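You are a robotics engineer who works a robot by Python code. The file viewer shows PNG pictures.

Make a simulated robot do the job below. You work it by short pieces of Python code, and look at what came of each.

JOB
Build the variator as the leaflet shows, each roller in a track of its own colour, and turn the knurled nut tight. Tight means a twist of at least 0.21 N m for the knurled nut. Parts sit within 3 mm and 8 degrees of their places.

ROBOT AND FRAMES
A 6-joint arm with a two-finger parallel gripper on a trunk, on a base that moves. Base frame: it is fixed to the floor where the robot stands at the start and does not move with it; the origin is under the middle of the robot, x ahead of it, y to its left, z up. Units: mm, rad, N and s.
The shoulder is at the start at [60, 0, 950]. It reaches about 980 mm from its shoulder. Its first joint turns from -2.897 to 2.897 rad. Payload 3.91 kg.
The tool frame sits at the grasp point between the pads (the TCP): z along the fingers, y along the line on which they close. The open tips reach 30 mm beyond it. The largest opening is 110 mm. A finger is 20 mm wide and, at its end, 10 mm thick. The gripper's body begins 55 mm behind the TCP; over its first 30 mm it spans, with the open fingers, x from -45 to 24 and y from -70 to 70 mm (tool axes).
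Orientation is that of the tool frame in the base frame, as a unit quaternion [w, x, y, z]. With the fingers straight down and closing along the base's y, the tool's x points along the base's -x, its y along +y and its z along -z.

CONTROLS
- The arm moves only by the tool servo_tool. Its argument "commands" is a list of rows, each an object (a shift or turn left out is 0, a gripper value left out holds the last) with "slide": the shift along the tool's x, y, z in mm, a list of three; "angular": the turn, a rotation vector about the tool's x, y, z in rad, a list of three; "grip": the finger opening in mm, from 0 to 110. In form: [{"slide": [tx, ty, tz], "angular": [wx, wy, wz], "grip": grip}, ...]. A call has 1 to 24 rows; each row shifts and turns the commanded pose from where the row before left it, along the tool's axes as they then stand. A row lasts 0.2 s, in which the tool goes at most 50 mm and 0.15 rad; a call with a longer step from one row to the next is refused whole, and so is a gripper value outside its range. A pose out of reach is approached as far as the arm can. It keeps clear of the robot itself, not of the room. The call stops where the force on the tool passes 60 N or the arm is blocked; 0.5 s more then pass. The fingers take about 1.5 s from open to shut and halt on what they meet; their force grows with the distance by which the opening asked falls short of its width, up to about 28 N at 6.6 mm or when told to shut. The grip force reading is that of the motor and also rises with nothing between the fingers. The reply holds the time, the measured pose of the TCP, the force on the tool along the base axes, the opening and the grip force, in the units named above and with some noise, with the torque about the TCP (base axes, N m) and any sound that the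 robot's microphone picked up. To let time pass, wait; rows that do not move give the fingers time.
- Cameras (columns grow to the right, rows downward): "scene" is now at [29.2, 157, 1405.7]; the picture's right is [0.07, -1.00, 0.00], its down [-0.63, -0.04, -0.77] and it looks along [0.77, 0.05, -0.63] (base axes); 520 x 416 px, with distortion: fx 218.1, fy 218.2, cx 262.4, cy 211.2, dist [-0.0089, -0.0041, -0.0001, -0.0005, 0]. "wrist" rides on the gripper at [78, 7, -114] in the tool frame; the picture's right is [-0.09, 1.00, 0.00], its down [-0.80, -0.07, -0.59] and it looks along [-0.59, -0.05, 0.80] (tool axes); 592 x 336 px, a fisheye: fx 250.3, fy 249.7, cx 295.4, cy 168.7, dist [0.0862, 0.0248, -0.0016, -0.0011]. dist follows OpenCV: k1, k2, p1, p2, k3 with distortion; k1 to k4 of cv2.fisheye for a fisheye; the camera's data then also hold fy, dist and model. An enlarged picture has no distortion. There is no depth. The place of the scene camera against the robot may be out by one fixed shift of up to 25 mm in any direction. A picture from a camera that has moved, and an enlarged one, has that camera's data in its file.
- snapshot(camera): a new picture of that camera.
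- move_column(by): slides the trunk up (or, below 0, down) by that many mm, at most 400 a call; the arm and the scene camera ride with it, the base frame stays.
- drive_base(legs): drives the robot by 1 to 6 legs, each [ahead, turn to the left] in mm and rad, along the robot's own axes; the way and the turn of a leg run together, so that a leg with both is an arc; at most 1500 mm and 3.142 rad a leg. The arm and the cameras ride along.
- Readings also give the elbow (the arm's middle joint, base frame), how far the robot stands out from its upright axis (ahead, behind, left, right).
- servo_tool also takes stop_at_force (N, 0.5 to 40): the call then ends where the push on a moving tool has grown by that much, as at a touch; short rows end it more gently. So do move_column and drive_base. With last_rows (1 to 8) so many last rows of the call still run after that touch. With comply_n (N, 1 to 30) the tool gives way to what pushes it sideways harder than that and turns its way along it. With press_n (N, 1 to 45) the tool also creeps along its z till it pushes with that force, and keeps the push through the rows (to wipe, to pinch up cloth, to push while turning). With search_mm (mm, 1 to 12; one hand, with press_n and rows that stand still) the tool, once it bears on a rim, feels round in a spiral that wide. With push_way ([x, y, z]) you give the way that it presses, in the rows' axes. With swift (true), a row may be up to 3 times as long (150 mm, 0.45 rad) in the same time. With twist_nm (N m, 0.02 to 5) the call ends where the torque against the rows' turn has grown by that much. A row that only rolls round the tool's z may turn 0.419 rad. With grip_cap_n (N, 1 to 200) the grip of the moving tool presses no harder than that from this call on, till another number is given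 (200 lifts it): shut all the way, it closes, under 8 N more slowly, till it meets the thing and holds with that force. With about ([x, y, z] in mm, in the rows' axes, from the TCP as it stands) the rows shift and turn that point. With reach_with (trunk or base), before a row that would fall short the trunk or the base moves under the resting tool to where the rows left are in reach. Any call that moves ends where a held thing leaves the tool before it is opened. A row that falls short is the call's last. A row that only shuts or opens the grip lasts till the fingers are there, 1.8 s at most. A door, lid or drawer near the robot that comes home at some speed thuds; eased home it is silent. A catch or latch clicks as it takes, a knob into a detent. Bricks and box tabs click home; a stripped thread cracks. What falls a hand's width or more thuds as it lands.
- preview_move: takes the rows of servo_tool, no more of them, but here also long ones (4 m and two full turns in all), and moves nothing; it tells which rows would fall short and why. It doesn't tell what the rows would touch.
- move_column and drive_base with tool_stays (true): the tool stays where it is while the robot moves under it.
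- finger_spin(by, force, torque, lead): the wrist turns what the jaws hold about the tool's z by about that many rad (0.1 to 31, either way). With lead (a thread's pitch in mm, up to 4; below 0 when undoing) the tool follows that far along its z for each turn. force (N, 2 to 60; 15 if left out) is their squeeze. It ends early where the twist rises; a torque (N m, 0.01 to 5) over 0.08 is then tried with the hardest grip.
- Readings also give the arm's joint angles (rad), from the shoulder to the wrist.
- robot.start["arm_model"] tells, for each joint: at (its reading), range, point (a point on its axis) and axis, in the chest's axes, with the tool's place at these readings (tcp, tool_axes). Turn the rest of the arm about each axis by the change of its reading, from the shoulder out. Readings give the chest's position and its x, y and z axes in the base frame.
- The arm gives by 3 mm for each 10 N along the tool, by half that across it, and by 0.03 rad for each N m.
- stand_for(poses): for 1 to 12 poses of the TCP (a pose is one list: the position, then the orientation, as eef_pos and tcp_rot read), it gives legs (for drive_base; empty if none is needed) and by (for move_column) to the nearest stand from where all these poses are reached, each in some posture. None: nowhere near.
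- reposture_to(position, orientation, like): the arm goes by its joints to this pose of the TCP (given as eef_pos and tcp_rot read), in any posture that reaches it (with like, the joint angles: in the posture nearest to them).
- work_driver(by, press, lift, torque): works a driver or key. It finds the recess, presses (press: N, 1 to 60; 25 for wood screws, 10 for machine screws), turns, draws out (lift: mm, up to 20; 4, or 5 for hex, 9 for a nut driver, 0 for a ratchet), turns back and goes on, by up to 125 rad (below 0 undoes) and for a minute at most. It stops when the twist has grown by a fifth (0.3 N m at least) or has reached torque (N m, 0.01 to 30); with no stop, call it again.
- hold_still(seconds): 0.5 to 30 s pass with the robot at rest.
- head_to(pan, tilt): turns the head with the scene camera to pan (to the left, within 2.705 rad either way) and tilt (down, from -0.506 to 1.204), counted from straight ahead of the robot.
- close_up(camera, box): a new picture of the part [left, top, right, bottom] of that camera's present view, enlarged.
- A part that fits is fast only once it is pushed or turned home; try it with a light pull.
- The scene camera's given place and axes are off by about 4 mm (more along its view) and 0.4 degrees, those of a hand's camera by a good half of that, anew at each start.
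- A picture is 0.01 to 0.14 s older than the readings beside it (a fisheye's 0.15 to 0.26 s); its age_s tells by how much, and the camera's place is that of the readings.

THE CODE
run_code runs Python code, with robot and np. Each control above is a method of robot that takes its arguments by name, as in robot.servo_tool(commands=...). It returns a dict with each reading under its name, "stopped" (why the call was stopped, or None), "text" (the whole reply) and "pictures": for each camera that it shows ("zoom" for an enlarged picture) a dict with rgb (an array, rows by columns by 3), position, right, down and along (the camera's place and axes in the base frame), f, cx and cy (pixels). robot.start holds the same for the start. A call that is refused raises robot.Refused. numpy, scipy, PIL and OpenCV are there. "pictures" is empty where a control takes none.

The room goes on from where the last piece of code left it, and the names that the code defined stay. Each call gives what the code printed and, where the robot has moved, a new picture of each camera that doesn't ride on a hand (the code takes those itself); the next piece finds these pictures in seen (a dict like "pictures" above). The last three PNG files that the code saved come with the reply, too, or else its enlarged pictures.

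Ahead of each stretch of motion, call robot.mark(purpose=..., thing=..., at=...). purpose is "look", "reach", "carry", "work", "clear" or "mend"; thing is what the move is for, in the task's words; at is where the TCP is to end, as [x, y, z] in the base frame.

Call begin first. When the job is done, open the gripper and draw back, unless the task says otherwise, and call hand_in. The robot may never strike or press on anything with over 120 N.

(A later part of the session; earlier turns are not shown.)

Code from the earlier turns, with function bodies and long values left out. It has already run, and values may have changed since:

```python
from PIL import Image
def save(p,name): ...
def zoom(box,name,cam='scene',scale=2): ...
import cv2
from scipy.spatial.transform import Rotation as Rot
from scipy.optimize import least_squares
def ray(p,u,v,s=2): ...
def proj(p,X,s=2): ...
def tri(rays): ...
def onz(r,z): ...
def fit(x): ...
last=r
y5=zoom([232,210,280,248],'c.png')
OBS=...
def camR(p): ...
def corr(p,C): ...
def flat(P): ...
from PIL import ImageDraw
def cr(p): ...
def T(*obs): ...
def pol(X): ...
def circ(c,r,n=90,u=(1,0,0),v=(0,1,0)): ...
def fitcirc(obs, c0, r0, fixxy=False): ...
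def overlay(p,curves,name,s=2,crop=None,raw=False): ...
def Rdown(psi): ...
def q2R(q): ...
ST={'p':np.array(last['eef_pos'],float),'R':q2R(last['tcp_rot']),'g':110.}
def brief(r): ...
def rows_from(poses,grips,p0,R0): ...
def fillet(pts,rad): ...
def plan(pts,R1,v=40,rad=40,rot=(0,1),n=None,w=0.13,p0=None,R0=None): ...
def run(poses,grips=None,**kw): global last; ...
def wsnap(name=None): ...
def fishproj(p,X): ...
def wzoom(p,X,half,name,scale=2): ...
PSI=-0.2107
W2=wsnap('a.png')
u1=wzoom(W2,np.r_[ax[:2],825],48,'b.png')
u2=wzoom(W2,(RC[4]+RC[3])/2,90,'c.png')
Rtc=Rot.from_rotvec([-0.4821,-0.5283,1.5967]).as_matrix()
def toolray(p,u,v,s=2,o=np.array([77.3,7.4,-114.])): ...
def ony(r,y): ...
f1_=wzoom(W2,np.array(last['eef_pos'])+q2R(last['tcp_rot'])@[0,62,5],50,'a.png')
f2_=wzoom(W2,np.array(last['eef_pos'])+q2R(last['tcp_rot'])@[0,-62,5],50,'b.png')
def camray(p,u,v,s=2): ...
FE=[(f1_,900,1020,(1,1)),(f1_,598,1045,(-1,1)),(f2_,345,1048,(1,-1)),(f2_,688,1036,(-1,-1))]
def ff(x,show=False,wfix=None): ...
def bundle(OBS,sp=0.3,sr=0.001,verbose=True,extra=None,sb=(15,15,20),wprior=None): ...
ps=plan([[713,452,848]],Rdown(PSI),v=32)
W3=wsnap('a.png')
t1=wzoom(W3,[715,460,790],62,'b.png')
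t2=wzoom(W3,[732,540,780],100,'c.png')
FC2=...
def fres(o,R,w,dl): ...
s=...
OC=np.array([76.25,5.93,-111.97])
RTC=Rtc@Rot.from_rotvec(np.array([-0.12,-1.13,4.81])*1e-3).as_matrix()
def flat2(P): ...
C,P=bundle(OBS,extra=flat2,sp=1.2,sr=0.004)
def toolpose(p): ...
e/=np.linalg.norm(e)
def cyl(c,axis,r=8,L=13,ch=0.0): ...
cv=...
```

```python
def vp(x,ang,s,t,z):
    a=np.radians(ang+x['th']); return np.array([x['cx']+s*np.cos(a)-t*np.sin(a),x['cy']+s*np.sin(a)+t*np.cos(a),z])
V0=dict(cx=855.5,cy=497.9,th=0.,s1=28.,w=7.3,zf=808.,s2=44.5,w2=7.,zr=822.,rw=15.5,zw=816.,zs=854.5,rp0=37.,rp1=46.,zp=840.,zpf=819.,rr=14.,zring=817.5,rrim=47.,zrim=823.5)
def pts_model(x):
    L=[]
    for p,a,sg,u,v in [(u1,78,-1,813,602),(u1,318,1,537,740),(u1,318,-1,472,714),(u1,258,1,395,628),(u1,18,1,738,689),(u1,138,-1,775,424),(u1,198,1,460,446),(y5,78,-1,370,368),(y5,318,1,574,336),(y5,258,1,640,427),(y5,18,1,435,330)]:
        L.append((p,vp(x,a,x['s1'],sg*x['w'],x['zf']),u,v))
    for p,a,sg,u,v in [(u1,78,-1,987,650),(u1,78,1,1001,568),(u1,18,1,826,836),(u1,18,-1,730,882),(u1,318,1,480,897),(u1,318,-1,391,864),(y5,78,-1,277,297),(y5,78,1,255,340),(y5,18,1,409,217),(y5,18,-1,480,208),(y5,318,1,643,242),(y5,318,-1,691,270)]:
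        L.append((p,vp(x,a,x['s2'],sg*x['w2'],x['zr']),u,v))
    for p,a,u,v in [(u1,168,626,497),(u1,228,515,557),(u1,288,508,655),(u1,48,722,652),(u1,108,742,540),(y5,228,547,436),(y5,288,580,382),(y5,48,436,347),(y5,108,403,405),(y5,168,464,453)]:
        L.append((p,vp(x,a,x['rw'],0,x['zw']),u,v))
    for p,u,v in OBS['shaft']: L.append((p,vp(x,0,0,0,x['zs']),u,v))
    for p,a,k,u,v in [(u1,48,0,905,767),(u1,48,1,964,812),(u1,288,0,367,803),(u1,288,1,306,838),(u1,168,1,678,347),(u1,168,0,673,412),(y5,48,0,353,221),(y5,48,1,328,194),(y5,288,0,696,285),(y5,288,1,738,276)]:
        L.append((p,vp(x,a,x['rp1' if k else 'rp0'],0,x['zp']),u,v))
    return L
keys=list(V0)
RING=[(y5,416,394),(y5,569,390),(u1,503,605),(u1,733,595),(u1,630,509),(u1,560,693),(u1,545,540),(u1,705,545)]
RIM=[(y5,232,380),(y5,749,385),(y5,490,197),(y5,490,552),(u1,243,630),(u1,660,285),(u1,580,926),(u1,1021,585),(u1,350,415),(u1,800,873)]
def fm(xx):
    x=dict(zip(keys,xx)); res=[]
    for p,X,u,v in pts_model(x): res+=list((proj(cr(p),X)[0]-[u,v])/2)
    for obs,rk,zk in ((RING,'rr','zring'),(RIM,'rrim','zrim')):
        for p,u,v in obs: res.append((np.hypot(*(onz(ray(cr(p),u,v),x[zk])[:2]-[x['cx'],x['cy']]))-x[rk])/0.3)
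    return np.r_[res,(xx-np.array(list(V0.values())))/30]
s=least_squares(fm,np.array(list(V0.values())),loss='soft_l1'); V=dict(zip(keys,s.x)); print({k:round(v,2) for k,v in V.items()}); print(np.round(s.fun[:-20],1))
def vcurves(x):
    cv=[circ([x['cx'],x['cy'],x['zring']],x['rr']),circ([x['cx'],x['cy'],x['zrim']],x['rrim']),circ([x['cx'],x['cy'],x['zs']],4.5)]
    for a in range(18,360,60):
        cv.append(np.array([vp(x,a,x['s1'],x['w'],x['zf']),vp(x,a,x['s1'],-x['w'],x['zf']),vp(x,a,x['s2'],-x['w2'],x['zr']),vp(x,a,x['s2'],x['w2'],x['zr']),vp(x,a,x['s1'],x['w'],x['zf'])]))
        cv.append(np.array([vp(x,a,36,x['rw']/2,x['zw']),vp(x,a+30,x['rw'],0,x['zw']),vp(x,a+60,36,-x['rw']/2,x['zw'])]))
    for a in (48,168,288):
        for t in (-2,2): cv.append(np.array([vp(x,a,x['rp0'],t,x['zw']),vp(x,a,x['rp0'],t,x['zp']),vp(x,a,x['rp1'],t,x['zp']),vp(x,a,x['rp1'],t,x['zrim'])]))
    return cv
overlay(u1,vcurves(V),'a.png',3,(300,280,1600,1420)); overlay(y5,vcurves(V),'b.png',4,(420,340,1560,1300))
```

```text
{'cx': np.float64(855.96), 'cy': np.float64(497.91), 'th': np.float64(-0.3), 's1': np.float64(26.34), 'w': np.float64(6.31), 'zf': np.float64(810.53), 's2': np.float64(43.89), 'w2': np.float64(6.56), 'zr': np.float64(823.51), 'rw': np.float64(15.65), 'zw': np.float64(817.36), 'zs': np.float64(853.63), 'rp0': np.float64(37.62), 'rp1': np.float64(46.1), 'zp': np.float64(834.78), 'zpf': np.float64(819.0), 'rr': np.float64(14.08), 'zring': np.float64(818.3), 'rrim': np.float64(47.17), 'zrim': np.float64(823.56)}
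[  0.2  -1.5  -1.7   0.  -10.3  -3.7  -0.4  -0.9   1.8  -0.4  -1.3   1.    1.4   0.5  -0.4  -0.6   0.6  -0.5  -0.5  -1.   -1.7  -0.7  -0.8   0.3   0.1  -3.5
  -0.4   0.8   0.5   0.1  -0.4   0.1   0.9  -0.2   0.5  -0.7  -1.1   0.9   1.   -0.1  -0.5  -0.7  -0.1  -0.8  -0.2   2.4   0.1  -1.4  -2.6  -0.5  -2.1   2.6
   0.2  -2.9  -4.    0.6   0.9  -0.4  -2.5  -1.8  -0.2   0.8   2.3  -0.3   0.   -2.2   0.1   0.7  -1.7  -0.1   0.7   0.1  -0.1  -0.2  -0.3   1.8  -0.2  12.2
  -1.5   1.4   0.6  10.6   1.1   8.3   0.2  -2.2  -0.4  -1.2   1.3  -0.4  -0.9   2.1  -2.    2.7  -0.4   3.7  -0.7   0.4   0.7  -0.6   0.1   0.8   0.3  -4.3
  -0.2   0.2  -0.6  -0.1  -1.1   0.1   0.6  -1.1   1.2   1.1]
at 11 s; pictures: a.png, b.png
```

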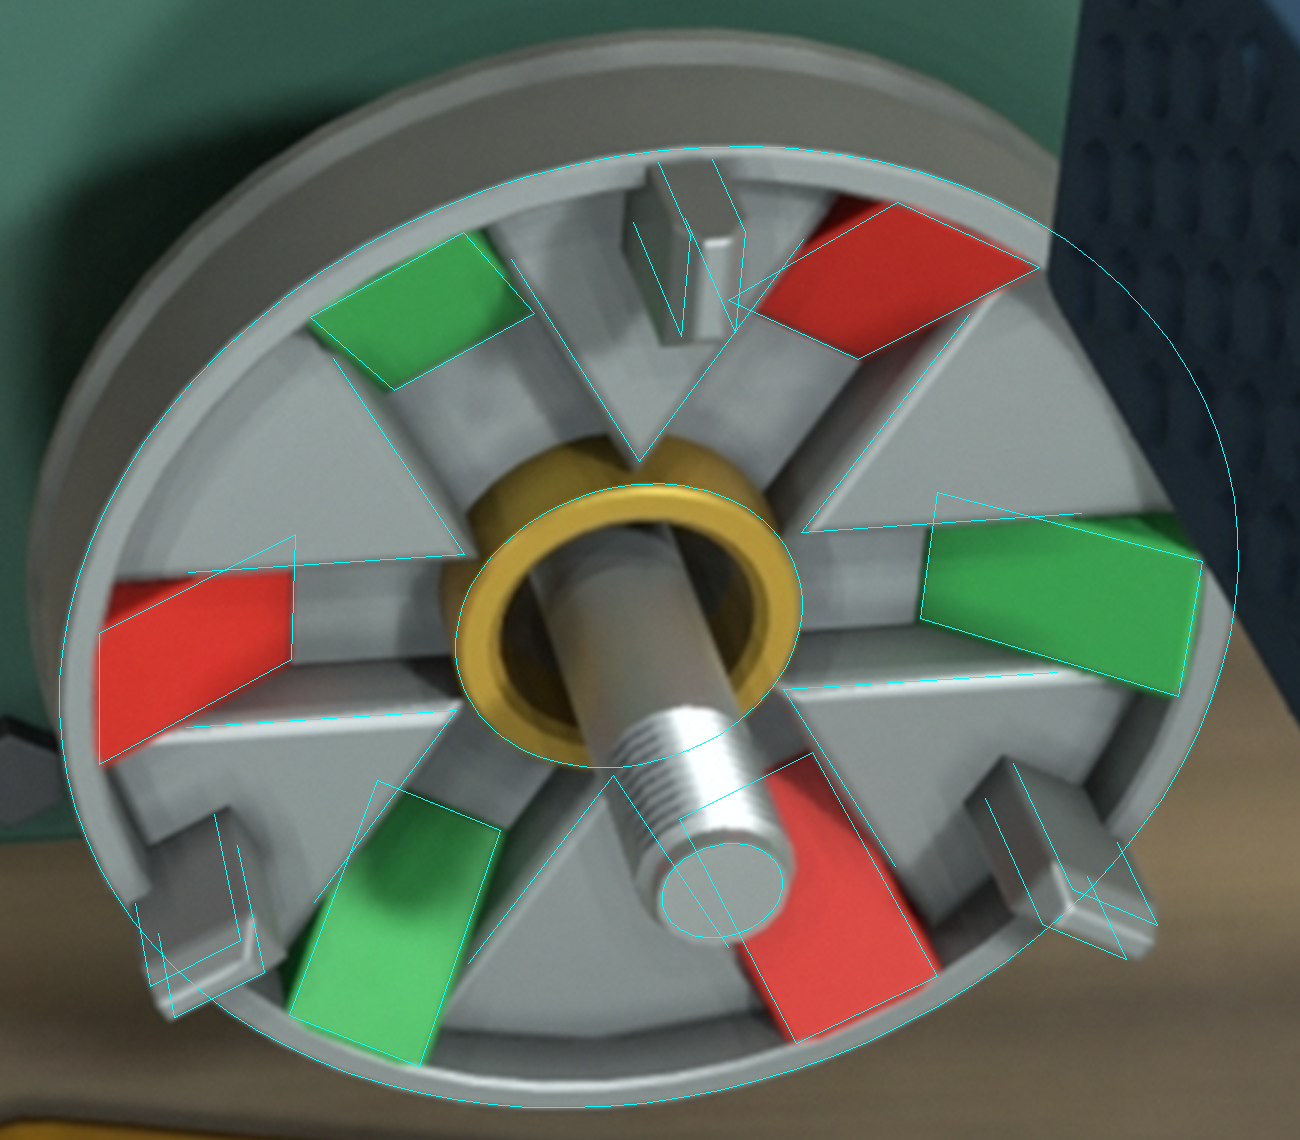

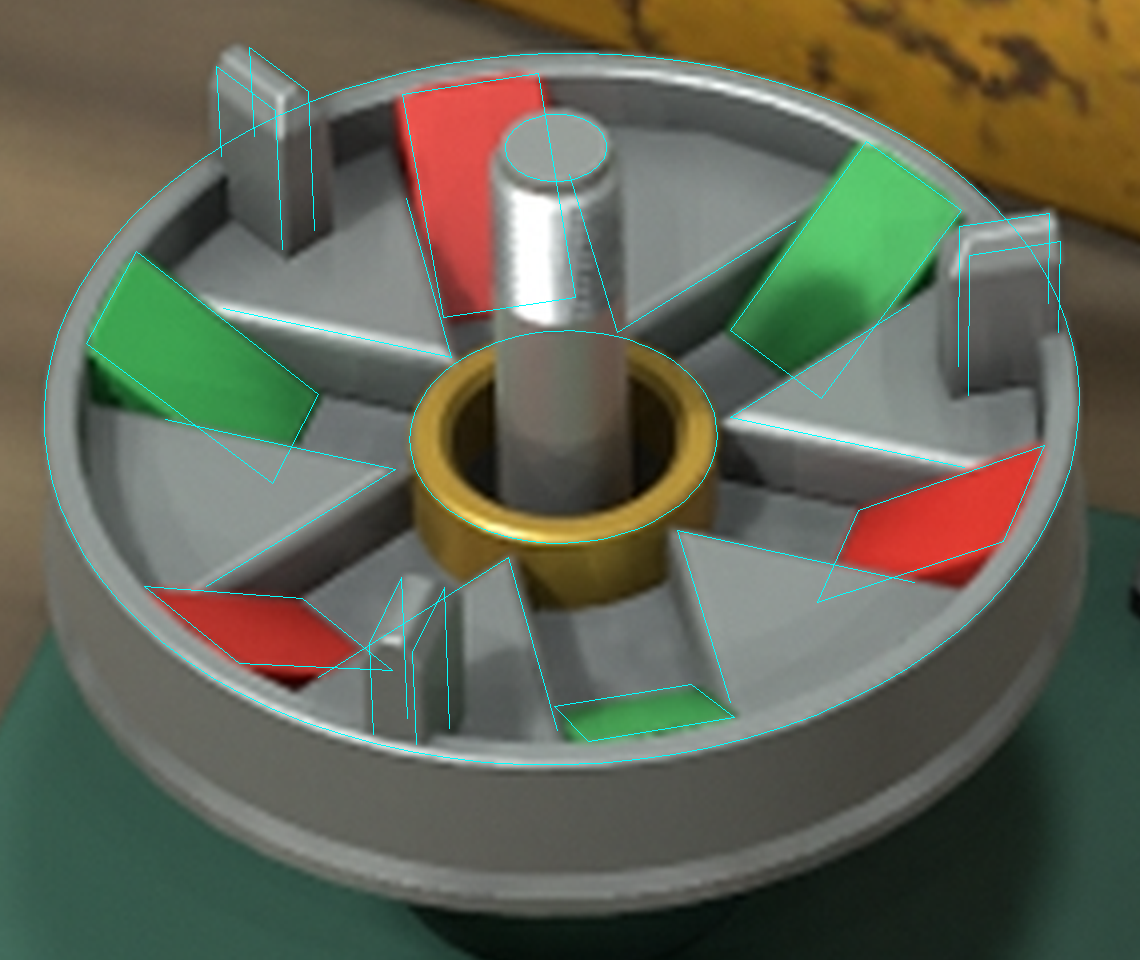

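```python
import time
RC={i:P['f%d'%i]+6.5*e for i in range(1,7)}
for i in RC: RC[i][2]=782.0
PSI=-0.2085
ST['p'],ST['R']=toolpose(W3)
def grasp_pose(c,psi,off):  # off = where the part's point sits in the tool frame
    R=Rdown(psi); return c-R@np.array(off,float),R
gp,gR=grasp_pose(RC[6],PSI,[1.5,0,32.0]); print(gp)
robot.mark(purpose='reach',thing='first red roller',at=gp.tolist())
run(plan([gp+[0,0,16],gp],gR,v=12,rad=10))
W4=wsnap(); s1=wzoom(W4,RC[6]+10*e,62,'a.png'); s2=wzoom(W4,[732,540,780],110,'b.png',1)
```

```text
[714.32 451.49 814.  ]
{'time_s': 12.4, 'stopped': None, 'eef_pos': [715.0, 451.3, 811.2], 'tcp_rot': [-0.001, 0.105, 0.995, -0.001], 'ft_force': [0.4, 0.0, -0.3], 'moment': [-0.04, -0.04, -0.02], 'finger_gap': 19.6, 'gripper_force': 0.1}
  >> ["joints allow a turn about the tool's z of: [2.269, -3.491]"]
  rows 5 meas-cmd [ 0.68 -0.19 -2.8 ] [-1.78  2.2  -1.78]
w4 cam in tool [  77.6     5.93 -114.98] [-0.4845, -0.527, 1.5935]
a.png 4.49 times; it has an f, cx and cy of its own 1123.6 219.2 493.6 (592, 592, 3)
b.png 1.80 times; it has an f, cx and cy of its own 450.1 -39.5 429.0 (592, 592, 3)
at 12 s; pictures: scene, a.png, b.png
```

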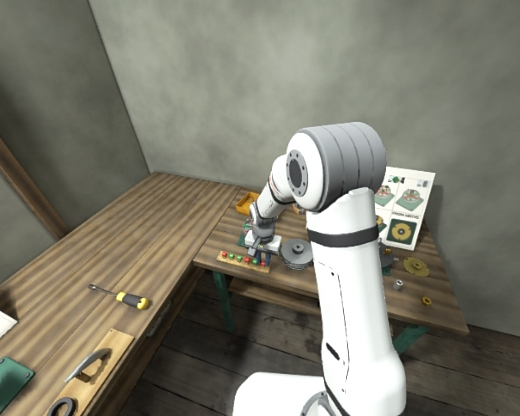

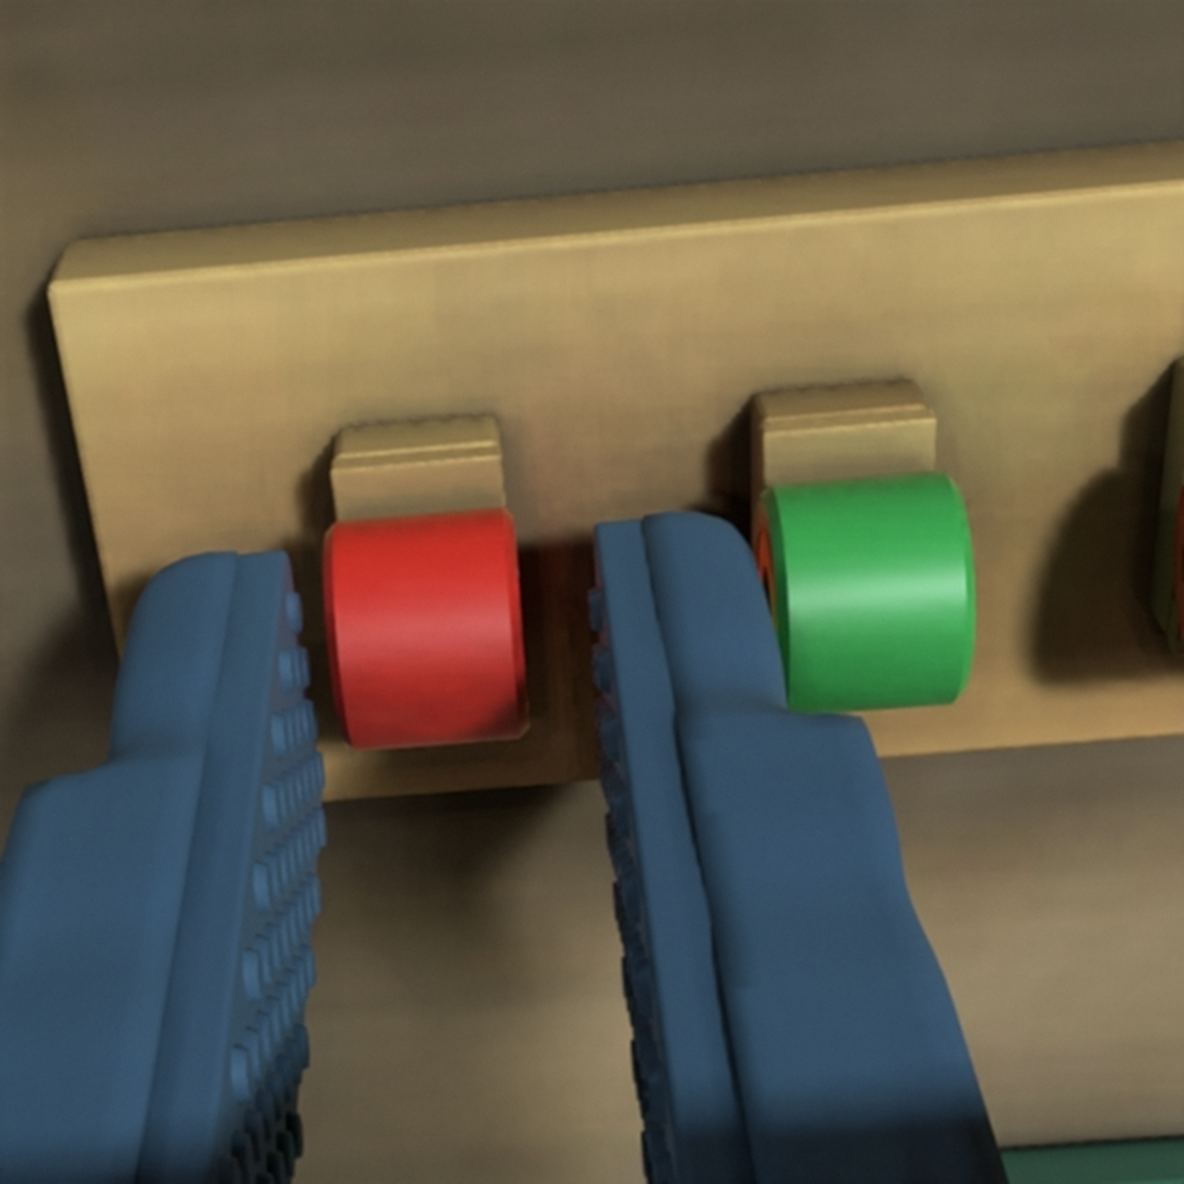

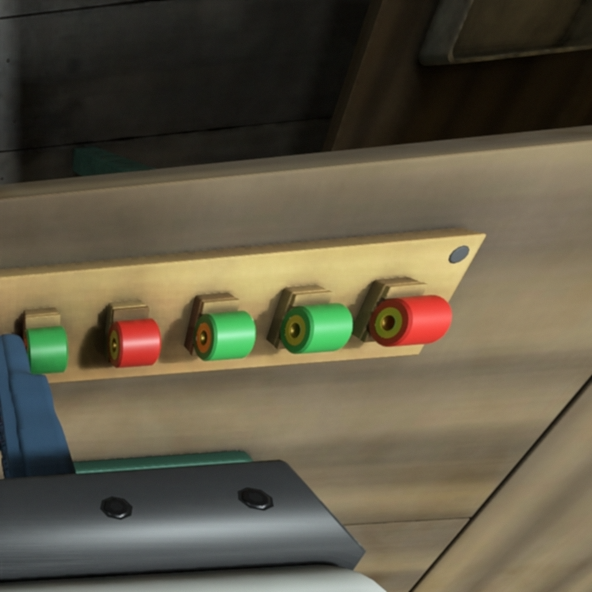

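```python
from scipy.ndimage import map_coordinates, gaussian_filter
from scipy.spatial import ConvexHull
def wcam(tp,tR,p):
    R=tR@RTC; q=dict(p); q.update(position=tp+tR@OC,right=R[:,0],down=R[:,1],along=R[:,2]); return q
def wz(X,half,pose=None):
    tp,tR=pose or (ST['p'],ST['R']); u,v=fishproj(wcam(tp,tR,W2),X)[0]
    box=[int(max(0,u-half)),int(max(0,v-half)),int(min(592,u+half)),int(min(336,v+half))]
    return robot.close_up(camera='wrist',box=box)['pictures']['zoom']
def hitbox(o,D,lo,hi):
    with np.errstate(divide='ignore',invalid='ignore'):
        t1=(np.array(lo)-o)/D;t2=(np.array(hi)-o)/D
    tn=np.minimum(t1,t2).max(1);tf=np.maximum(t1,t2).min(1); return (tn<tf)&(tn<1)&(tf>0)
def occl(Xt,gap,boxes=()):
    D=Xt-OC; m=hitbox(OC,D,[-45,-100,-85],[25,100,-53.5]); g=gap/2-0.3
    for lo,hi in [([-10.5,g,0],[10.5,g+11,30.6]),([-11,g,-55],[11,g+19,11])]:
        m|=hitbox(OC,D,lo,hi); m|=hitbox(OC,D,[lo[0],-hi[1],lo[2]],[hi[0],-lo[1],hi[2]])
    for lo,hi in boxes: m|=hitbox(OC,D,lo,hi)
    return m
def lab(p):
    if 'lab' not in p:
        L=cv2.cvtColor(np.asarray(p['rgb']).astype(np.float32)/255,cv2.COLOR_RGB2Lab); p['lab']=np.stack([gaussian_filter(L[...,i],0.8) for i in range(3)],-1)
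    return p['lab']
def seg(a,b,step=1.0,trim=0.08):
    a,b=np.array(a,float),np.array(b,float);n=max(3,int(np.linalg.norm(b-a)/step)); t=np.linspace(trim,1-trim,n)
    return a+np.outer(t,b-a),np.tile((b-a)/np.linalg.norm(b-a),(n,1))
def cseg(c,r,step=1.0,u=(1,0,0),v=(0,1,0)):
    t=np.linspace(0,2*np.pi,max(12,int(2*np.pi*r/step)),endpoint=False)
    return np.array(c)+r*(np.outer(np.cos(t),u)+np.outer(np.sin(t),v)),np.outer(-np.sin(t),u)+np.outer(np.cos(t),v)
def rollsil(c,axis,o):
    X=np.vstack([a[:-1] for a in cyl(c,axis,ch=0.7)]); d=c-o;d/=np.linalg.norm(d);u=np.cross(d,axis);u/=np.linalg.norm(u);v=np.cross(d,u)
    Y=X-o; uv=np.stack([Y@u,Y@v],1)/(Y@d)[:,None]; H=X[ConvexHull(uv).vertices]; H=np.vstack([H,H[:1]])
    s=np.r_[0,np.cumsum(np.linalg.norm(np.diff(H,axis=0),axis=1))]; si=np.arange(0,s[-1]-.1,0.8)
    f=lambda q:np.stack([np.interp(q,s,H[:,j]) for j in range(3)],1); Tn=f(si+.05)-f(si)
    return f(si),Tn/np.linalg.norm(Tn,axis=1)[:,None]
def search(p,q,X,Tn,wt,Wmm,thr):
    uv=proj(q,X,1); t=proj(q,X+0.1*Tn,1)-uv; nt=np.linalg.norm(t,axis=1); t/=nt[:,None]+1e-9; n=np.stack([-t[:,1],t[:,0]],1)
    sc=p['f']/((X-q['position'])@q['along']); Wp=max(2.5,Wmm*np.median(sc)); ks=np.arange(-Wp,Wp+.01,0.5)
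    pts=uv[:,None]+ks[None,:,None]*n[:,None]; L=lab(p); h,w=L.shape[:2]
    ok=(pts[...,0].min(1)>1)&(pts[...,0].max(1)<w-2)&(pts[...,1].min(1)>1)&(pts[...,1].max(1)<h-2)&(nt>0.03*sc)
    pr=np.stack([map_coordinates(L[...,i],[pts[...,1],pts[...,0]],order=1,mode='nearest') for i in range(3)],-1)
    g=np.linalg.norm(np.gradient(pr,0.5,axis=1)*wt[:,None,:],axis=2); gw=g*np.exp(-0.5*(ks/Wp)**2)
    j=gw.argmax(1); ok&=(j>0)&(j<len(ks)-1); j=np.clip(j,1,len(ks)-2); i=np.arange(len(j))
    a,b,c=g[i,j-1],g[i,j],g[i,j+1]; dl=np.clip(0.5*(a-c)/(a-2*b+c-1e-9),-1,1); ok&=b>thr
    return uv+(ks[j]+0.5*dl)[:,None]*n,n,ok,sc
def fitmodel(pics,camf,modelf,x0,prior,Ws=(3,2,1.2,0.7,0.5),thr=1.5,vis=None):
    x=np.array(x0,float)
    for Wmm in Ws:
        data=[]
        for p in pics:
            q=camf(x,p); X,Tn,wt=modelf(x,q); m,n,ok,sc=search(p,q,X,Tn,wt,Wmm,thr)
            if vis: ok&=vis(x,q,X)
            data.append((p,X[ok],m[ok],n[ok],sc[ok]))
        xs=x.copy()
        def f(x):
            return np.concatenate([((proj(camf(x,p),X,1)-m)*n).sum(1)/sc/0.25 for p,X,m,n,sc in data if len(X)])
        def g(x):
            r=f(x); c=max(0.8,Wmm*1.2); return np.r_[np.sign(r)*c*np.sqrt(np.log1p((r/c)**2))*0.5,prior(x)]
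        s=least_squares(g,x); x=s.x
    r=f(x)*0.25; sd=np.sqrt(np.diag(np.linalg.inv(s.jac.T@s.jac)))
    return x,sd,len(r),float(np.median(np.abs(r))),data
def stack(items):
    return np.vstack([a[0] for a,w in items]),np.vstack([a[1] for a,w in items]),np.vstack([np.tile(w,(len(a[0]),1)) for a,w in items]).astype(float)
COL=(0.15,1,0.3); ALL=(1,1,1)
ONRACK=[1,2,3,4,5,6]
def rackmodel(x,q):
    it=[(rollsil(RC[i],e,q['position']),COL) for i in ONRACK]
    it+=[(cseg(P[k],2.75,0.7),ALL) for k in ('screwL','screwR')]
    return stack(it)
def track(pics,modelf,pose=None,gap=None,boxes=(),Ws=(3,2,1.2,0.7,0.5),sr=4,extra_vis=None,name=None):
    tp,tR=pose or (ST['p'],ST['R']); gap=last['finger_gap'] if gap is None else gap
    def ps(x): return tp+x[:3],Rot.from_rotvec(x[3:]*1e-3).as_matrix()@tR
    def vis(x,q,X):
        a,b=ps(x); m=~occl((X-a)@b,gap,boxes)
        return m&extra_vis(q['position'],X) if extra_vis else m
    x,sd,n,med,data=fitmodel(pics,lambda x,p:wcam(*ps(x),p),modelf,np.zeros(6),lambda x:np.r_[x[:3]/3,x[3:]/sr],Ws,vis=vis)
    print('track d',x,'sd',sd,'n',n,'med %.2f'%med)
    if name: drawfit(data[0][0],wcam(*ps(x),data[0][0]),data[0][1],name)
    return ps(x)
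def drawfit(p,q,X,name,s=1.5,curves=()):
    im=Image.fromarray(np.asarray(p['rgb']).astype(np.uint8)); im=im.resize((int(im.width*s),int(im.height*s)),Image.LANCZOS); d=ImageDraw.Draw(im)
    for u,v in proj(q,X,s): d.rectangle([u-.5,v-.5,u+.5,v+.5],fill=(0,255,255))
    for cv in curves: d.line([tuple(a) for a in proj(q,cv,s)],fill=(255,0,255))
    im.save(name)
for pics,pose,nm in (([t1,t2],toolpose(W3),None),([s1,s2],None,'a.png')):
    tp,tR=track(pics,rackmodel,pose,name=nm); print(tp,Rot.from_matrix(tR@Rdown(PSI).T).as_rotvec()*1e3,tR.T@(RC[6]-tp))
```

```text
track d [ 0.51  0.05  0.15 -1.15  0.8   3.48] sd [0.28 0.14 0.3  1.85 3.7  0.98] n 672 med 0.13
[712.55 453.11 852.36] [-1.46  2.17  1.72] [-0.69 -1.09 70.36]
track d [ 1.51  1.25 -2.29 -1.2   0.24  1.81] sd [0.17 0.07 0.25 1.67 3.71 1.  ] n 578 med 0.12
[715.83 452.74 811.71] [-1.2   0.24  1.81] [ 2.72 -1.49 29.71]
at 12 s; pictures: a.png
```

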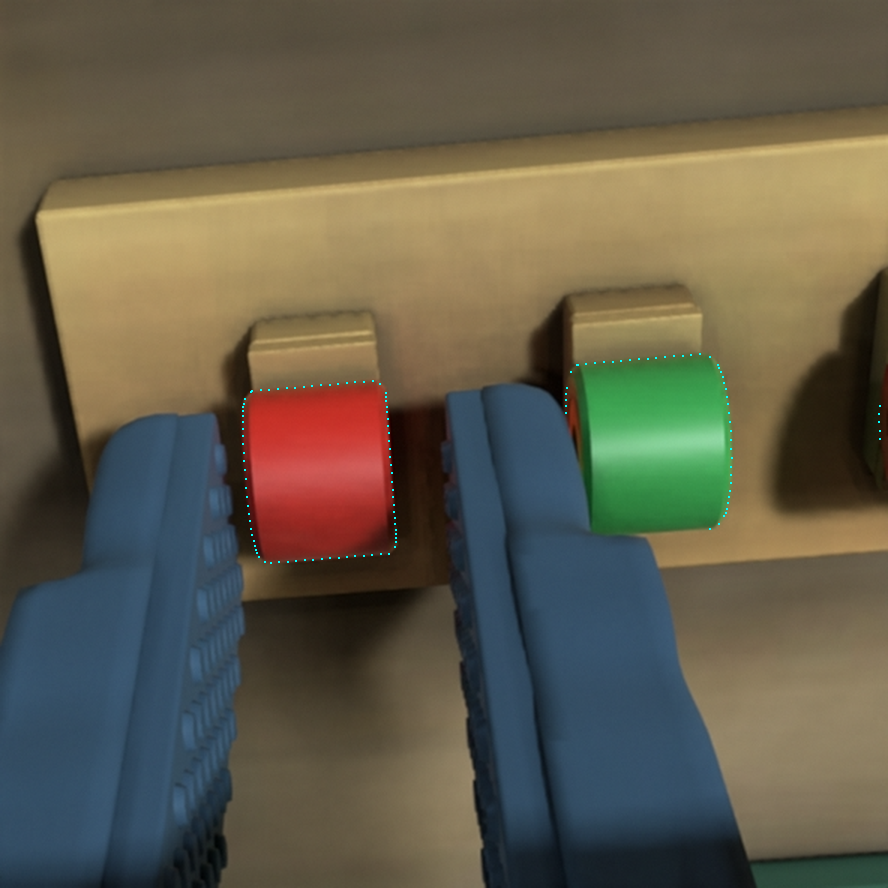

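```python
ST['p'],ST['R']=tp,tR
a1=wz(RC[6]+10*e,62);a2=wz([732,540,780],110); print(a1['age_s'],a1['position'],s1['position'])
tp,tR=track([a1,a2],rackmodel); ST['p'],ST['R']=tp,tR
def grip(g,**kw):
    global last
    r=robot.servo_tool(commands=[{'grip':g}],**kw); last=r; brief(r); return r
grip(0)
def heldroller(x0,name=None):
    I=(np.zeros(3),np.eye(3)); p=wz(np.array(x0,float),40,I); gap=last['finger_gap']
    def mod(x,q): return stack([(rollsil(x[:3],np.array([x[3]*1e-3,1,x[4]*1e-3]),OC),COL)])
    xx=np.r_[x0,0,0]
    # model moves with x: fit through the inverse camera shift
    def camf(x,p):
        Q=Rot.from_rotvec([x[4]*1e-3,0,-x[3]*1e-3]).as_matrix(); return wcam(-Q.T@x[:3],Q.T,p)
    def modf(x,q):
        X,Tn=rollsil(np.zeros(3),np.array([0,1.,0]),q['position']); m=np.abs(X[:,1])<5.6; return stack([((X[m],Tn[m]),COL)])
    x,sd,n,med,data=fitmodel([p],camf,modf,xx,lambda x:np.r_[(x[0]-x0[0])/0.4,x[1]/0.1,(x[2]-x0[2])/3,x[3:]/30],Ws=(2,1,0.5))
    print('held',x,sd,n,'%.2f'%med)
    if name: drawfit(p,camf(x,p),data[0][1],name,1,cyl(np.zeros(3),[0,1,0],ch=0.7)[2:])
    return x[:3]
h=tR.T@(RC[6]-tp); h[1]=0; H=heldroller(h,'a.png')
ONRACK.remove(6)
a1=wz(RC[6]+10*e,62);a2=wz([732,540,780],110); tp,tR=track([a1,a2],rackmodel); ST['p'],ST['R']=tp,tR
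```

```text
0.228 [640.6 473.5 926.3] [640.6 473.5 926.3]
track d [ 0.03  0.   -0.03  0.18  0.07  0.2 ] sd [0.17 0.07 0.25 1.65 3.7  1.01] n 572 med 0.12
{'time_s': 12.9, 'stopped': None, 'eef_pos': [715.1, 451.3, 810.9], 'tcp_rot': [-0.001, 0.105, 0.995, -0.001], 'ft_force': [0.5, -0.3, 0.5], 'moment': [0.01, -0.02, 0.0], 'finger_gap': 12.0, 'gripper_force': 28.0}
  >> ['mean force: [0.1, -0.16, 0.08]', "joints allow a turn about the tool's z of: [2.269, -3.491]"]
held [ 2.77  0.   29.47  0.07 -0.07] [ 0.35  0.1   0.7  23.16 28.3 ] 28 0.02
track d [ 0.25 -0.06 -0.67 -0.82  0.28 -0.31] sd [0.24 0.07 0.41 2.18 3.74 1.31] n 514 med 0.14
at 13 s; pictures: scene, a.png
```

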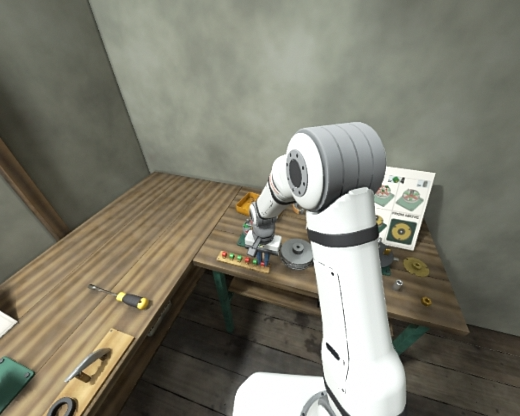

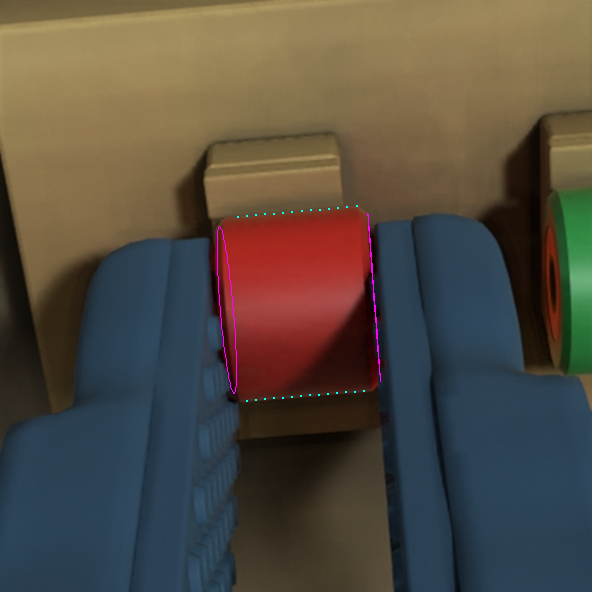

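```python
def varmodel(x,q,placed=None):
    v=V; it=[]
    c=lambda z:[v['cx'],v['cy'],z]
    it+=[(cseg(c(v['zrim']),v['rrim'],2.0),ALL),(cseg(c(v['zring']),v['rr'],1.0),(0.2,0.5,1)),(cseg(c(v['zs']),4.3,0.8),ALL)]
    for a in range(18,360,60):
        A,B,Cc,D=vp(v,a,v['s1'],v['w'],v['zf']),vp(v,a,v['s1'],-v['w'],v['zf']),vp(v,a,v['s2'],-v['w2'],v['zr']),vp(v,a,v['s2'],v['w2'],v['zr'])
        it+=[(seg(A,B),COL),(seg(Cc,D),COL),(seg(B+(Cc-B)*.5,Cc),COL),(seg(A+(D-A)*.5,D),COL)]
    return stack(it)
def place_pose(a,psi_deg,H,s=22.8,z=818.0):
    R=Rdown(np.radians(psi_deg+V['th'])); return vp(V,a,s,0,z)-R@H,R
tp1,tR1=place_pose(138,-42,H); print(tp1)
robot.mark(purpose='carry',thing='first red roller',at=tp1.tolist())
p0=ST['p']
run(plan([[p0[0],p0[1],880],[tp1[0],tp1[1],895],[tp1[0],tp1[1],874]],tR1,v=36,rad=[55,18],rot=(0.15,0.9)))
b1=wz(vp(V,0,0,0,822),95)
def heldbox(H): return [(H-[8.3,7,8.3],H+[8.3,7,8.3])]
tp,tR=track([b1],varmodel,boxes=heldbox(H),name='a.png')
print(tp,tp-tp1,Rot.from_matrix(tR@tR1.T).as_rotvec()*1e3)
H=heldroller(H)
```

```text
[841.14 511.39 847.47]
{'time_s': 15.6, 'stopped': None, 'eef_pos': [839.3, 508.4, 875.8], 'tcp_rot': [0.0, 0.359, 0.933, 0.004], 'ft_force': [0.9, 0.6, -1.0], 'moment': [-0.02, -0.05, 0.0], 'finger_gap': 12.0, 'gripper_force': 27.8}
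  >> ["joints allow a turn about the tool's z of: [1.745, -4.014]"]
  rows 9 meas-cmd [-1.84 -2.99  1.8 ] [ 7.46 -2.89  3.62]
track d [ 0.78  0.36  1.29  0.48 -0.07  1.45] sd [0.19 0.19 0.33 3.27 3.25 3.13] n 265 med 0.25
[841.93 511.75 875.29] [ 0.78  0.36 27.82] [ 0.48 -0.07  1.45]
held [ 2.68 -0.   29.9  -0.98 -0.53] [ 0.36  0.1   0.72 23.8  28.46] 28 0.06
at 16 s; pictures: scene, a.png
```

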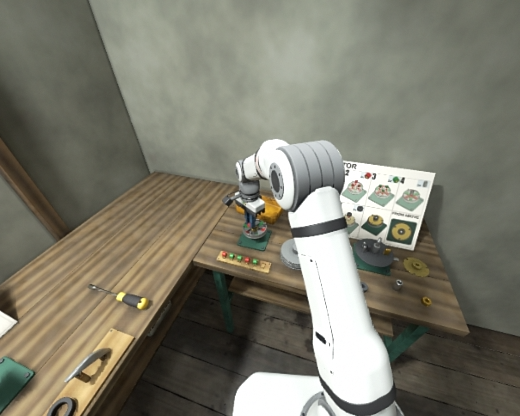

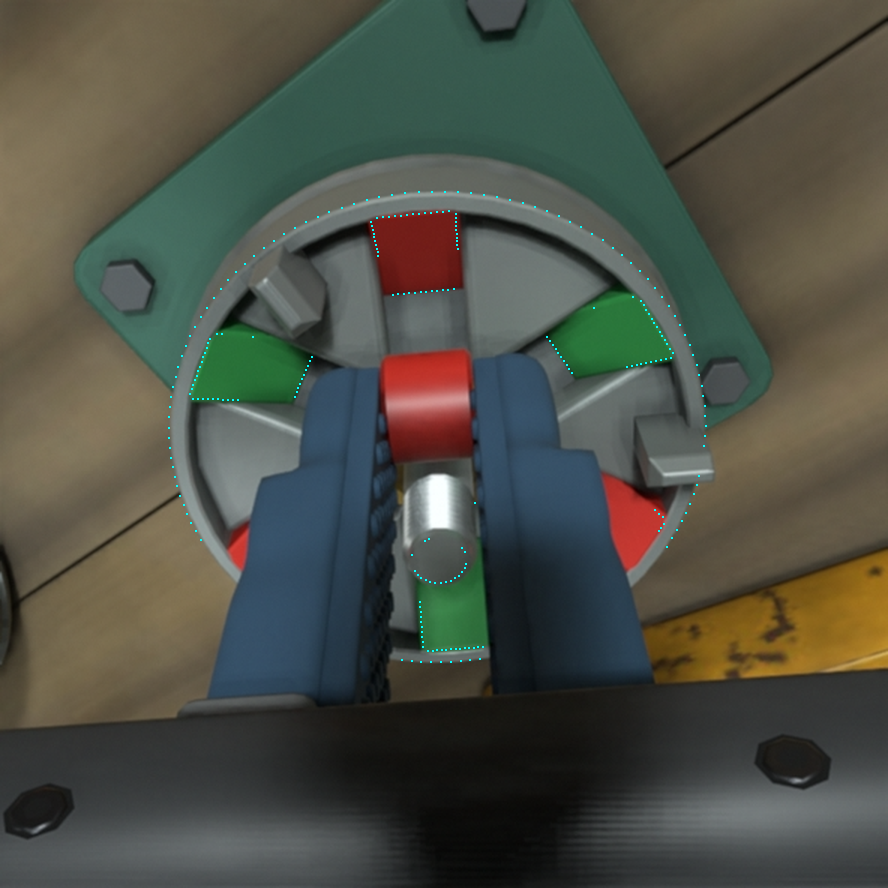

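```python
ST['p'],ST['R']=tp,tR
V.update(wt=7.5,rin=44.3,rri=10.8,rst=4.3)
def varmodel2(v,q=None):
    it=[]; c=lambda z:[v['cx'],v['cy'],z]
    it+=[(cseg(c(v['zrim']),v['rrim'],2.0),ALL),(cseg(c(v['zring']),v['rr'],1.0),(0.2,0.5,1)),(cseg(c(v['zs']),v['rst'],0.8),ALL)]
    for a in range(18,360,60):
        A,B,Cc,D=vp(v,a,v['s1'],v['w'],v['zf']),vp(v,a,v['s1'],-v['w'],v['zf']),vp(v,a,v['s2'],-v['w2'],v['zr']),vp(v,a,v['s2'],v['w2'],v['zr'])
        it+=[(seg(A,B,1.0,.15) if 0 else (np.linspace(A+(B-A)*.15,A+(B-A)*.85,10),np.tile((B-A)/np.linalg.norm(B-A),(10,1))),COL),((np.linspace(Cc+(D-Cc)*.15,Cc+(D-Cc)*.85,10),np.tile((D-Cc)/np.linalg.norm(D-Cc),(10,1))),COL)]
        for E,F in ((B,Cc),(A,D)): it.append(((np.linspace(E+(F-E)*.6,E+(F-E)*.92,8),np.tile((F-E)/np.linalg.norm(F-E),(8,1))),COL))
    return stack(it)
b2=wz(vp(V,138,28,0,815),42)
q=wcam(tp,tR,b2); cv=vcurves(V)+cyl(vp(V,138,22.8,0,818),vp(V,138,0,1,0)-vp(V,138,0,0,0),ch=.7)[2:]
drawfit(b2,q,np.zeros((0,3))+tp,'a.png',2,cv)
Image.fromarray(np.asarray(b2['rgb']).astype(np.uint8)).resize((1184,1184),Image.LANCZOS).save('b.png')
```

```text
at 16 s; pictures: a.png, b.png
```

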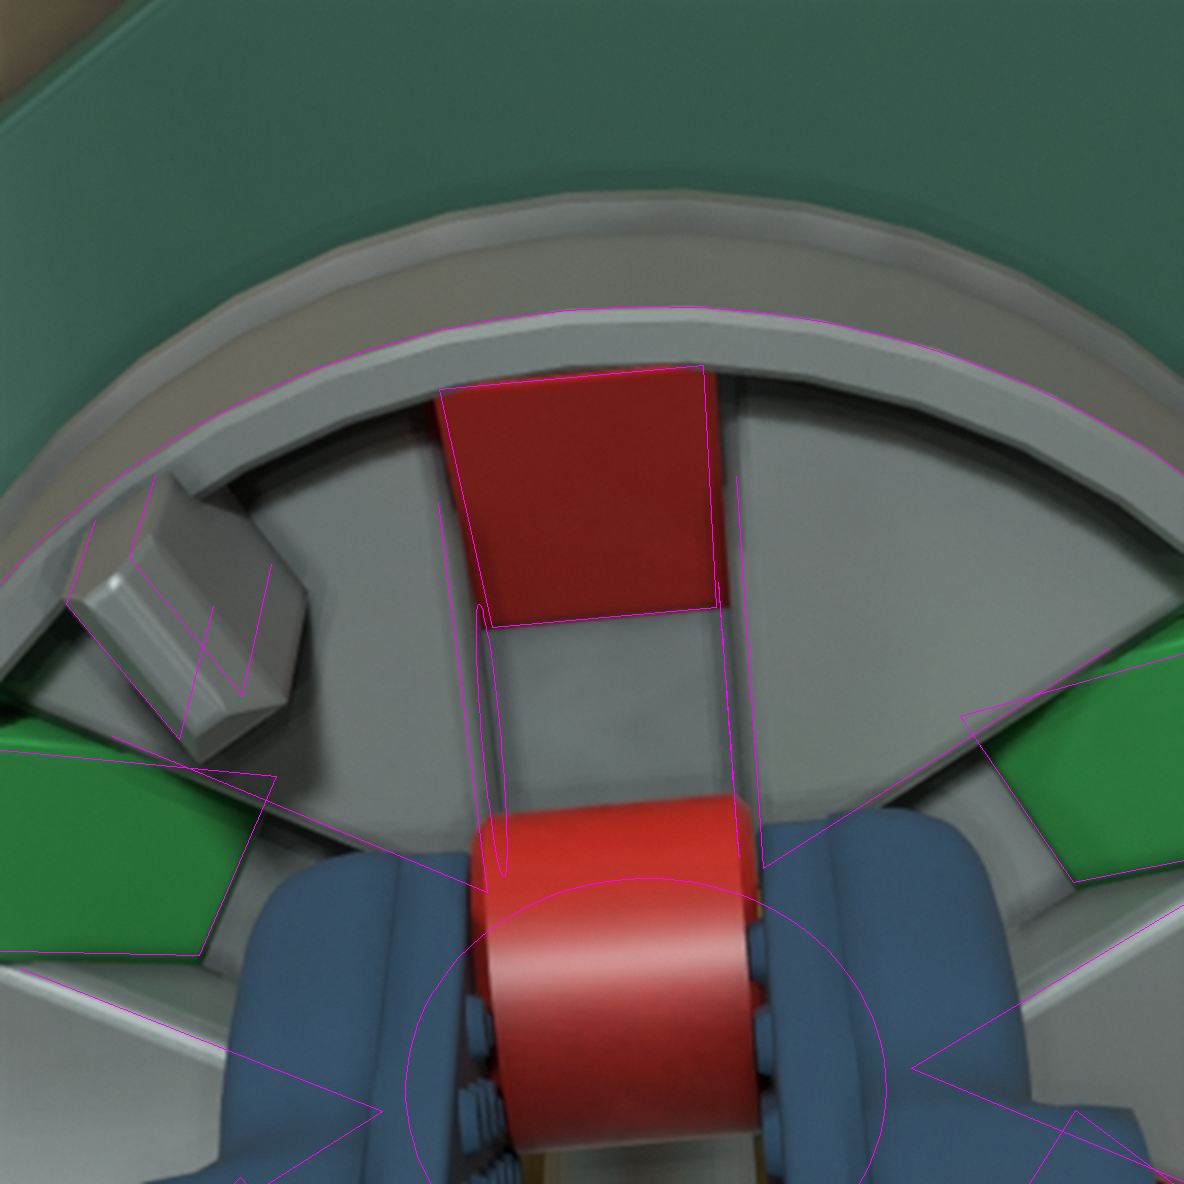

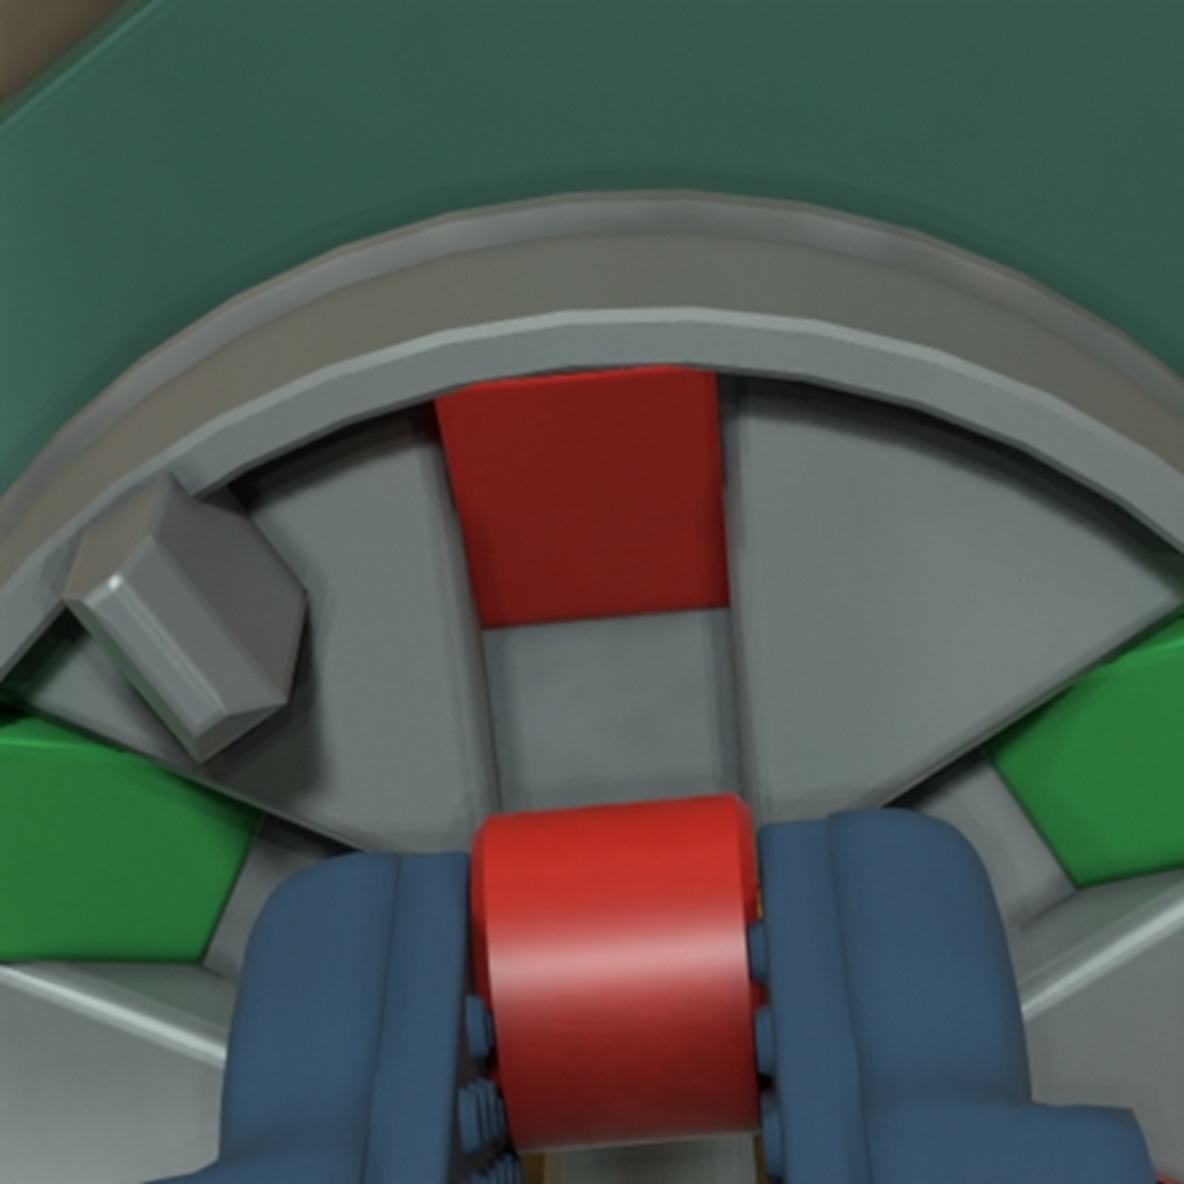

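```python
def loc(X,a):
    d=np.array(X)-[V['cx'],V['cy'],0]; t=np.radians(a+V['th']); return np.array([d[0]*np.cos(t)+d[1]*np.sin(t),-d[0]*np.sin(t)+d[1]*np.cos(t),X[2]])
VK=['s1','w','zf','s2','w2','zr','rr','zring','rst','zs']
VIEWS=[(u1,cr(u1),109.9,()),(b1,wcam(tp,tR,b1),12,heldbox(H)),(y5,cr(y5),None,())]
def refine(VIEWS,V,VK):
    x=np.r_[[V[k] for k in VK],np.zeros(6*len(VIEWS))]; x0=x.copy()
    def cam(x,i):
        q=dict(VIEWS[i][1]); d=x[len(VK)+6*i:len(VK)+6*i+6]; Q=Rot.from_rotvec(d[3:]*1e-3).as_matrix(); c=vp(V,0,0,0,822)
        q['position']=c+Q@(q['position']-c)+d[:3]
        for k in ('right','down','along'): q[k]=Q@q[k]
        return q
    vv=lambda x:{**V,**dict(zip(VK,x))}
    for Wmm in (1.5,1,0.7,0.5):
        data=[]
        X,Tn,wt=varmodel2(vv(x))
        for i,(p,_,gap,bx) in enumerate(VIEWS):
            q=cam(x,i); m,n,ok,sc=search(p,q,X,Tn,wt,Wmm,1.5)
            if gap is not None:
                R=camR(q)@RTC.T; ok&=~occl((X-(q['position']-R@OC))@R,gap,bx)
            data.append((ok,m[ok],n[ok],sc[ok]))
        def g(x):
            X=varmodel2(vv(x))[0]
            r=np.concatenate([((proj(cam(x,i),X[ok],1)-m)*n).sum(1)/sc/0.25 for i,(ok,m,n,sc) in enumerate(data)]); c=max(.8,Wmm*1.2)
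            g.med=np.median(np.abs(r))*.25
            return np.r_[np.sign(r)*c*np.sqrt(np.log1p((r/c)**2))*0.5,(x-x0)/np.r_[np.ones(len(VK))*2,np.tile([2,2,2,3,3,3],len(VIEWS))]]
        x=least_squares(g,x).x
    print({k:round(float(a),2) for k,a in zip(VK,x)},x[len(VK):],g.med); return vv(x)
V=refine(VIEWS,V,VK)
varmodel=lambda x,q:varmodel2(V)
tp,tR=track([b1,b2],varmodel,boxes=heldbox(H)); ST['p'],ST['R']=tp,tR
q=wcam(tp,tR,b2)
for nm,uv,z in [('post corner top',(287,703),832),('post corner foot',(307,592),817.3),('post other top',(200,762),832),('rampL',(483,630),V['zf']),('rampR',(729,607),V['zf']),('rampLo',(435,398),V['zr']),('rampRo',(716,372),V['zr']),('wallL',(497,800),817),('wallR',(738,790),817)]:
    print(nm,loc(onz(ray(q,*uv),z),138))
print('roller now',loc(tp+tR@H,138),'tcp',loc(tp,138))
```

```text
Traceback (most recent call last):
  File "code26", line 29, in <module>
    V=refine(VIEWS,V,VK)
  File "code26", line 27, in refine
    x=least_squares(g,x).x
      ~~~~~~~~~~~~~^^^^^
  File "code26", line 24, in g
    r=np.concatenate([((proj(cam(x,i),X[ok],1)-m)*n).sum(1)/sc/0.25 for i,(ok,m,n,sc) in enumerate(data)]); c=max(.8,Wmm*1.2)
                                      ~^^^^
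IndexError: boolean index did not match indexed array along axis 0; size of axis is 492 but size of corresponding boolean axis is 485
at 16 s; pictures: none, as the robot has not moved
```

```python
def cN(c,r,n):
    t=np.linspace(0,2*np.pi,n,endpoint=False); return np.array(c)+r*np.stack([np.cos(t),np.sin(t),0*t],1),np.stack([-np.sin(t),np.cos(t),0*t],1)
def sN(A,B,a,b,n): return np.linspace(A+(B-A)*a,A+(B-A)*b,n),np.tile((B-A)/np.linalg.norm(B-A),(n,1))
def varmodel2(v,q=None):
    c=lambda z:[v['cx'],v['cy'],z]
    it=[(cN(c(v['zrim']),v['rrim'],150),ALL),(cN(c(v['zring']),v['rr'],80),(0.2,0.5,1)),(cN(c(v['zs']),v['rst'],30),ALL)]
    for a in range(18,360,60):
        A,B,Cc,D=vp(v,a,v['s1'],v['w'],v['zf']),vp(v,a,v['s1'],-v['w'],v['zf']),vp(v,a,v['s2'],-v['w2'],v['zr']),vp(v,a,v['s2'],v['w2'],v['zr'])
        it+=[(sN(A,B,.15,.85,10),COL),(sN(Cc,D,.15,.85,10),COL),(sN(B,Cc,.6,.92,8),COL),(sN(A,D,.6,.92,8),COL)]
    return stack(it)
V['w']=V['w2']=6.9
VK=['s1','zf','s2','w2','zr','rr','zring','rst','zs']
V=refine(VIEWS,V,VK); V['w']=V['w2']
varmodel=lambda x,q:varmodel2(V)
tp,tR=track([b1,b2],varmodel,boxes=heldbox(H)); ST['p'],ST['R']=tp,tR
q=wcam(tp,tR,b2)
for nm,uv,z in [('post corner top',(287,703),832),('post corner foot',(307,592),817.3),('post other top',(200,762),832),('rampL',(483,630),V['zf']),('rampR',(729,607),V['zf']),('rampLo',(435,398),V['zr']),('rampRo',(716,372),V['zr']),('wallL',(497,800),817),('wallR',(738,790),817)]:
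    print(nm,loc(onz(ray(q,*uv),z),138))
print('roller now',loc(tp+tR@H,138),'tcp',loc(tp,138))
```

```text
{'s1': 26.28, 'zf': 810.05, 's2': 44.3, 'w2': 7.32, 'zr': 823.7, 'rr': 14.06, 'zring': 818.46, 'rst': 4.89, 'zs': 854.16} [ 0.01  0.07  0.12  0.63  1.91 -0.79 -0.18  0.19  0.86  1.93  0.8  -0.86 -0.19 -0.11  0.35  1.85  3.51 -2.2 ] 0.05683767533422105
track d [-0.16  0.1   0.96  2.68  1.05 -1.26] sd [0.15 0.16 0.22 2.77 2.64 1.86] n 345 med 0.07
post corner top [ 31.75  15.46 832.  ]
post corner foot [ 31.86  15.51 817.3 ]
post other top [ 29.04  20.33 832.  ]
rampL [ 26.02   6.88 810.05]
rampR [ 26.06  -7.04 810.05]
rampLo [ 43.56   6.85 823.7 ]
rampRo [ 43.53  -7.22 823.7 ]
wallL [ 18.83   6.73 817.  ]
wallR [ 18.16  -6.76 817.  ]
roller now [ 22.65  -0.81 846.37] tcp [ 19.88  -0.76 876.26]
at 16 s; pictures: none, as the robot has not moved
```

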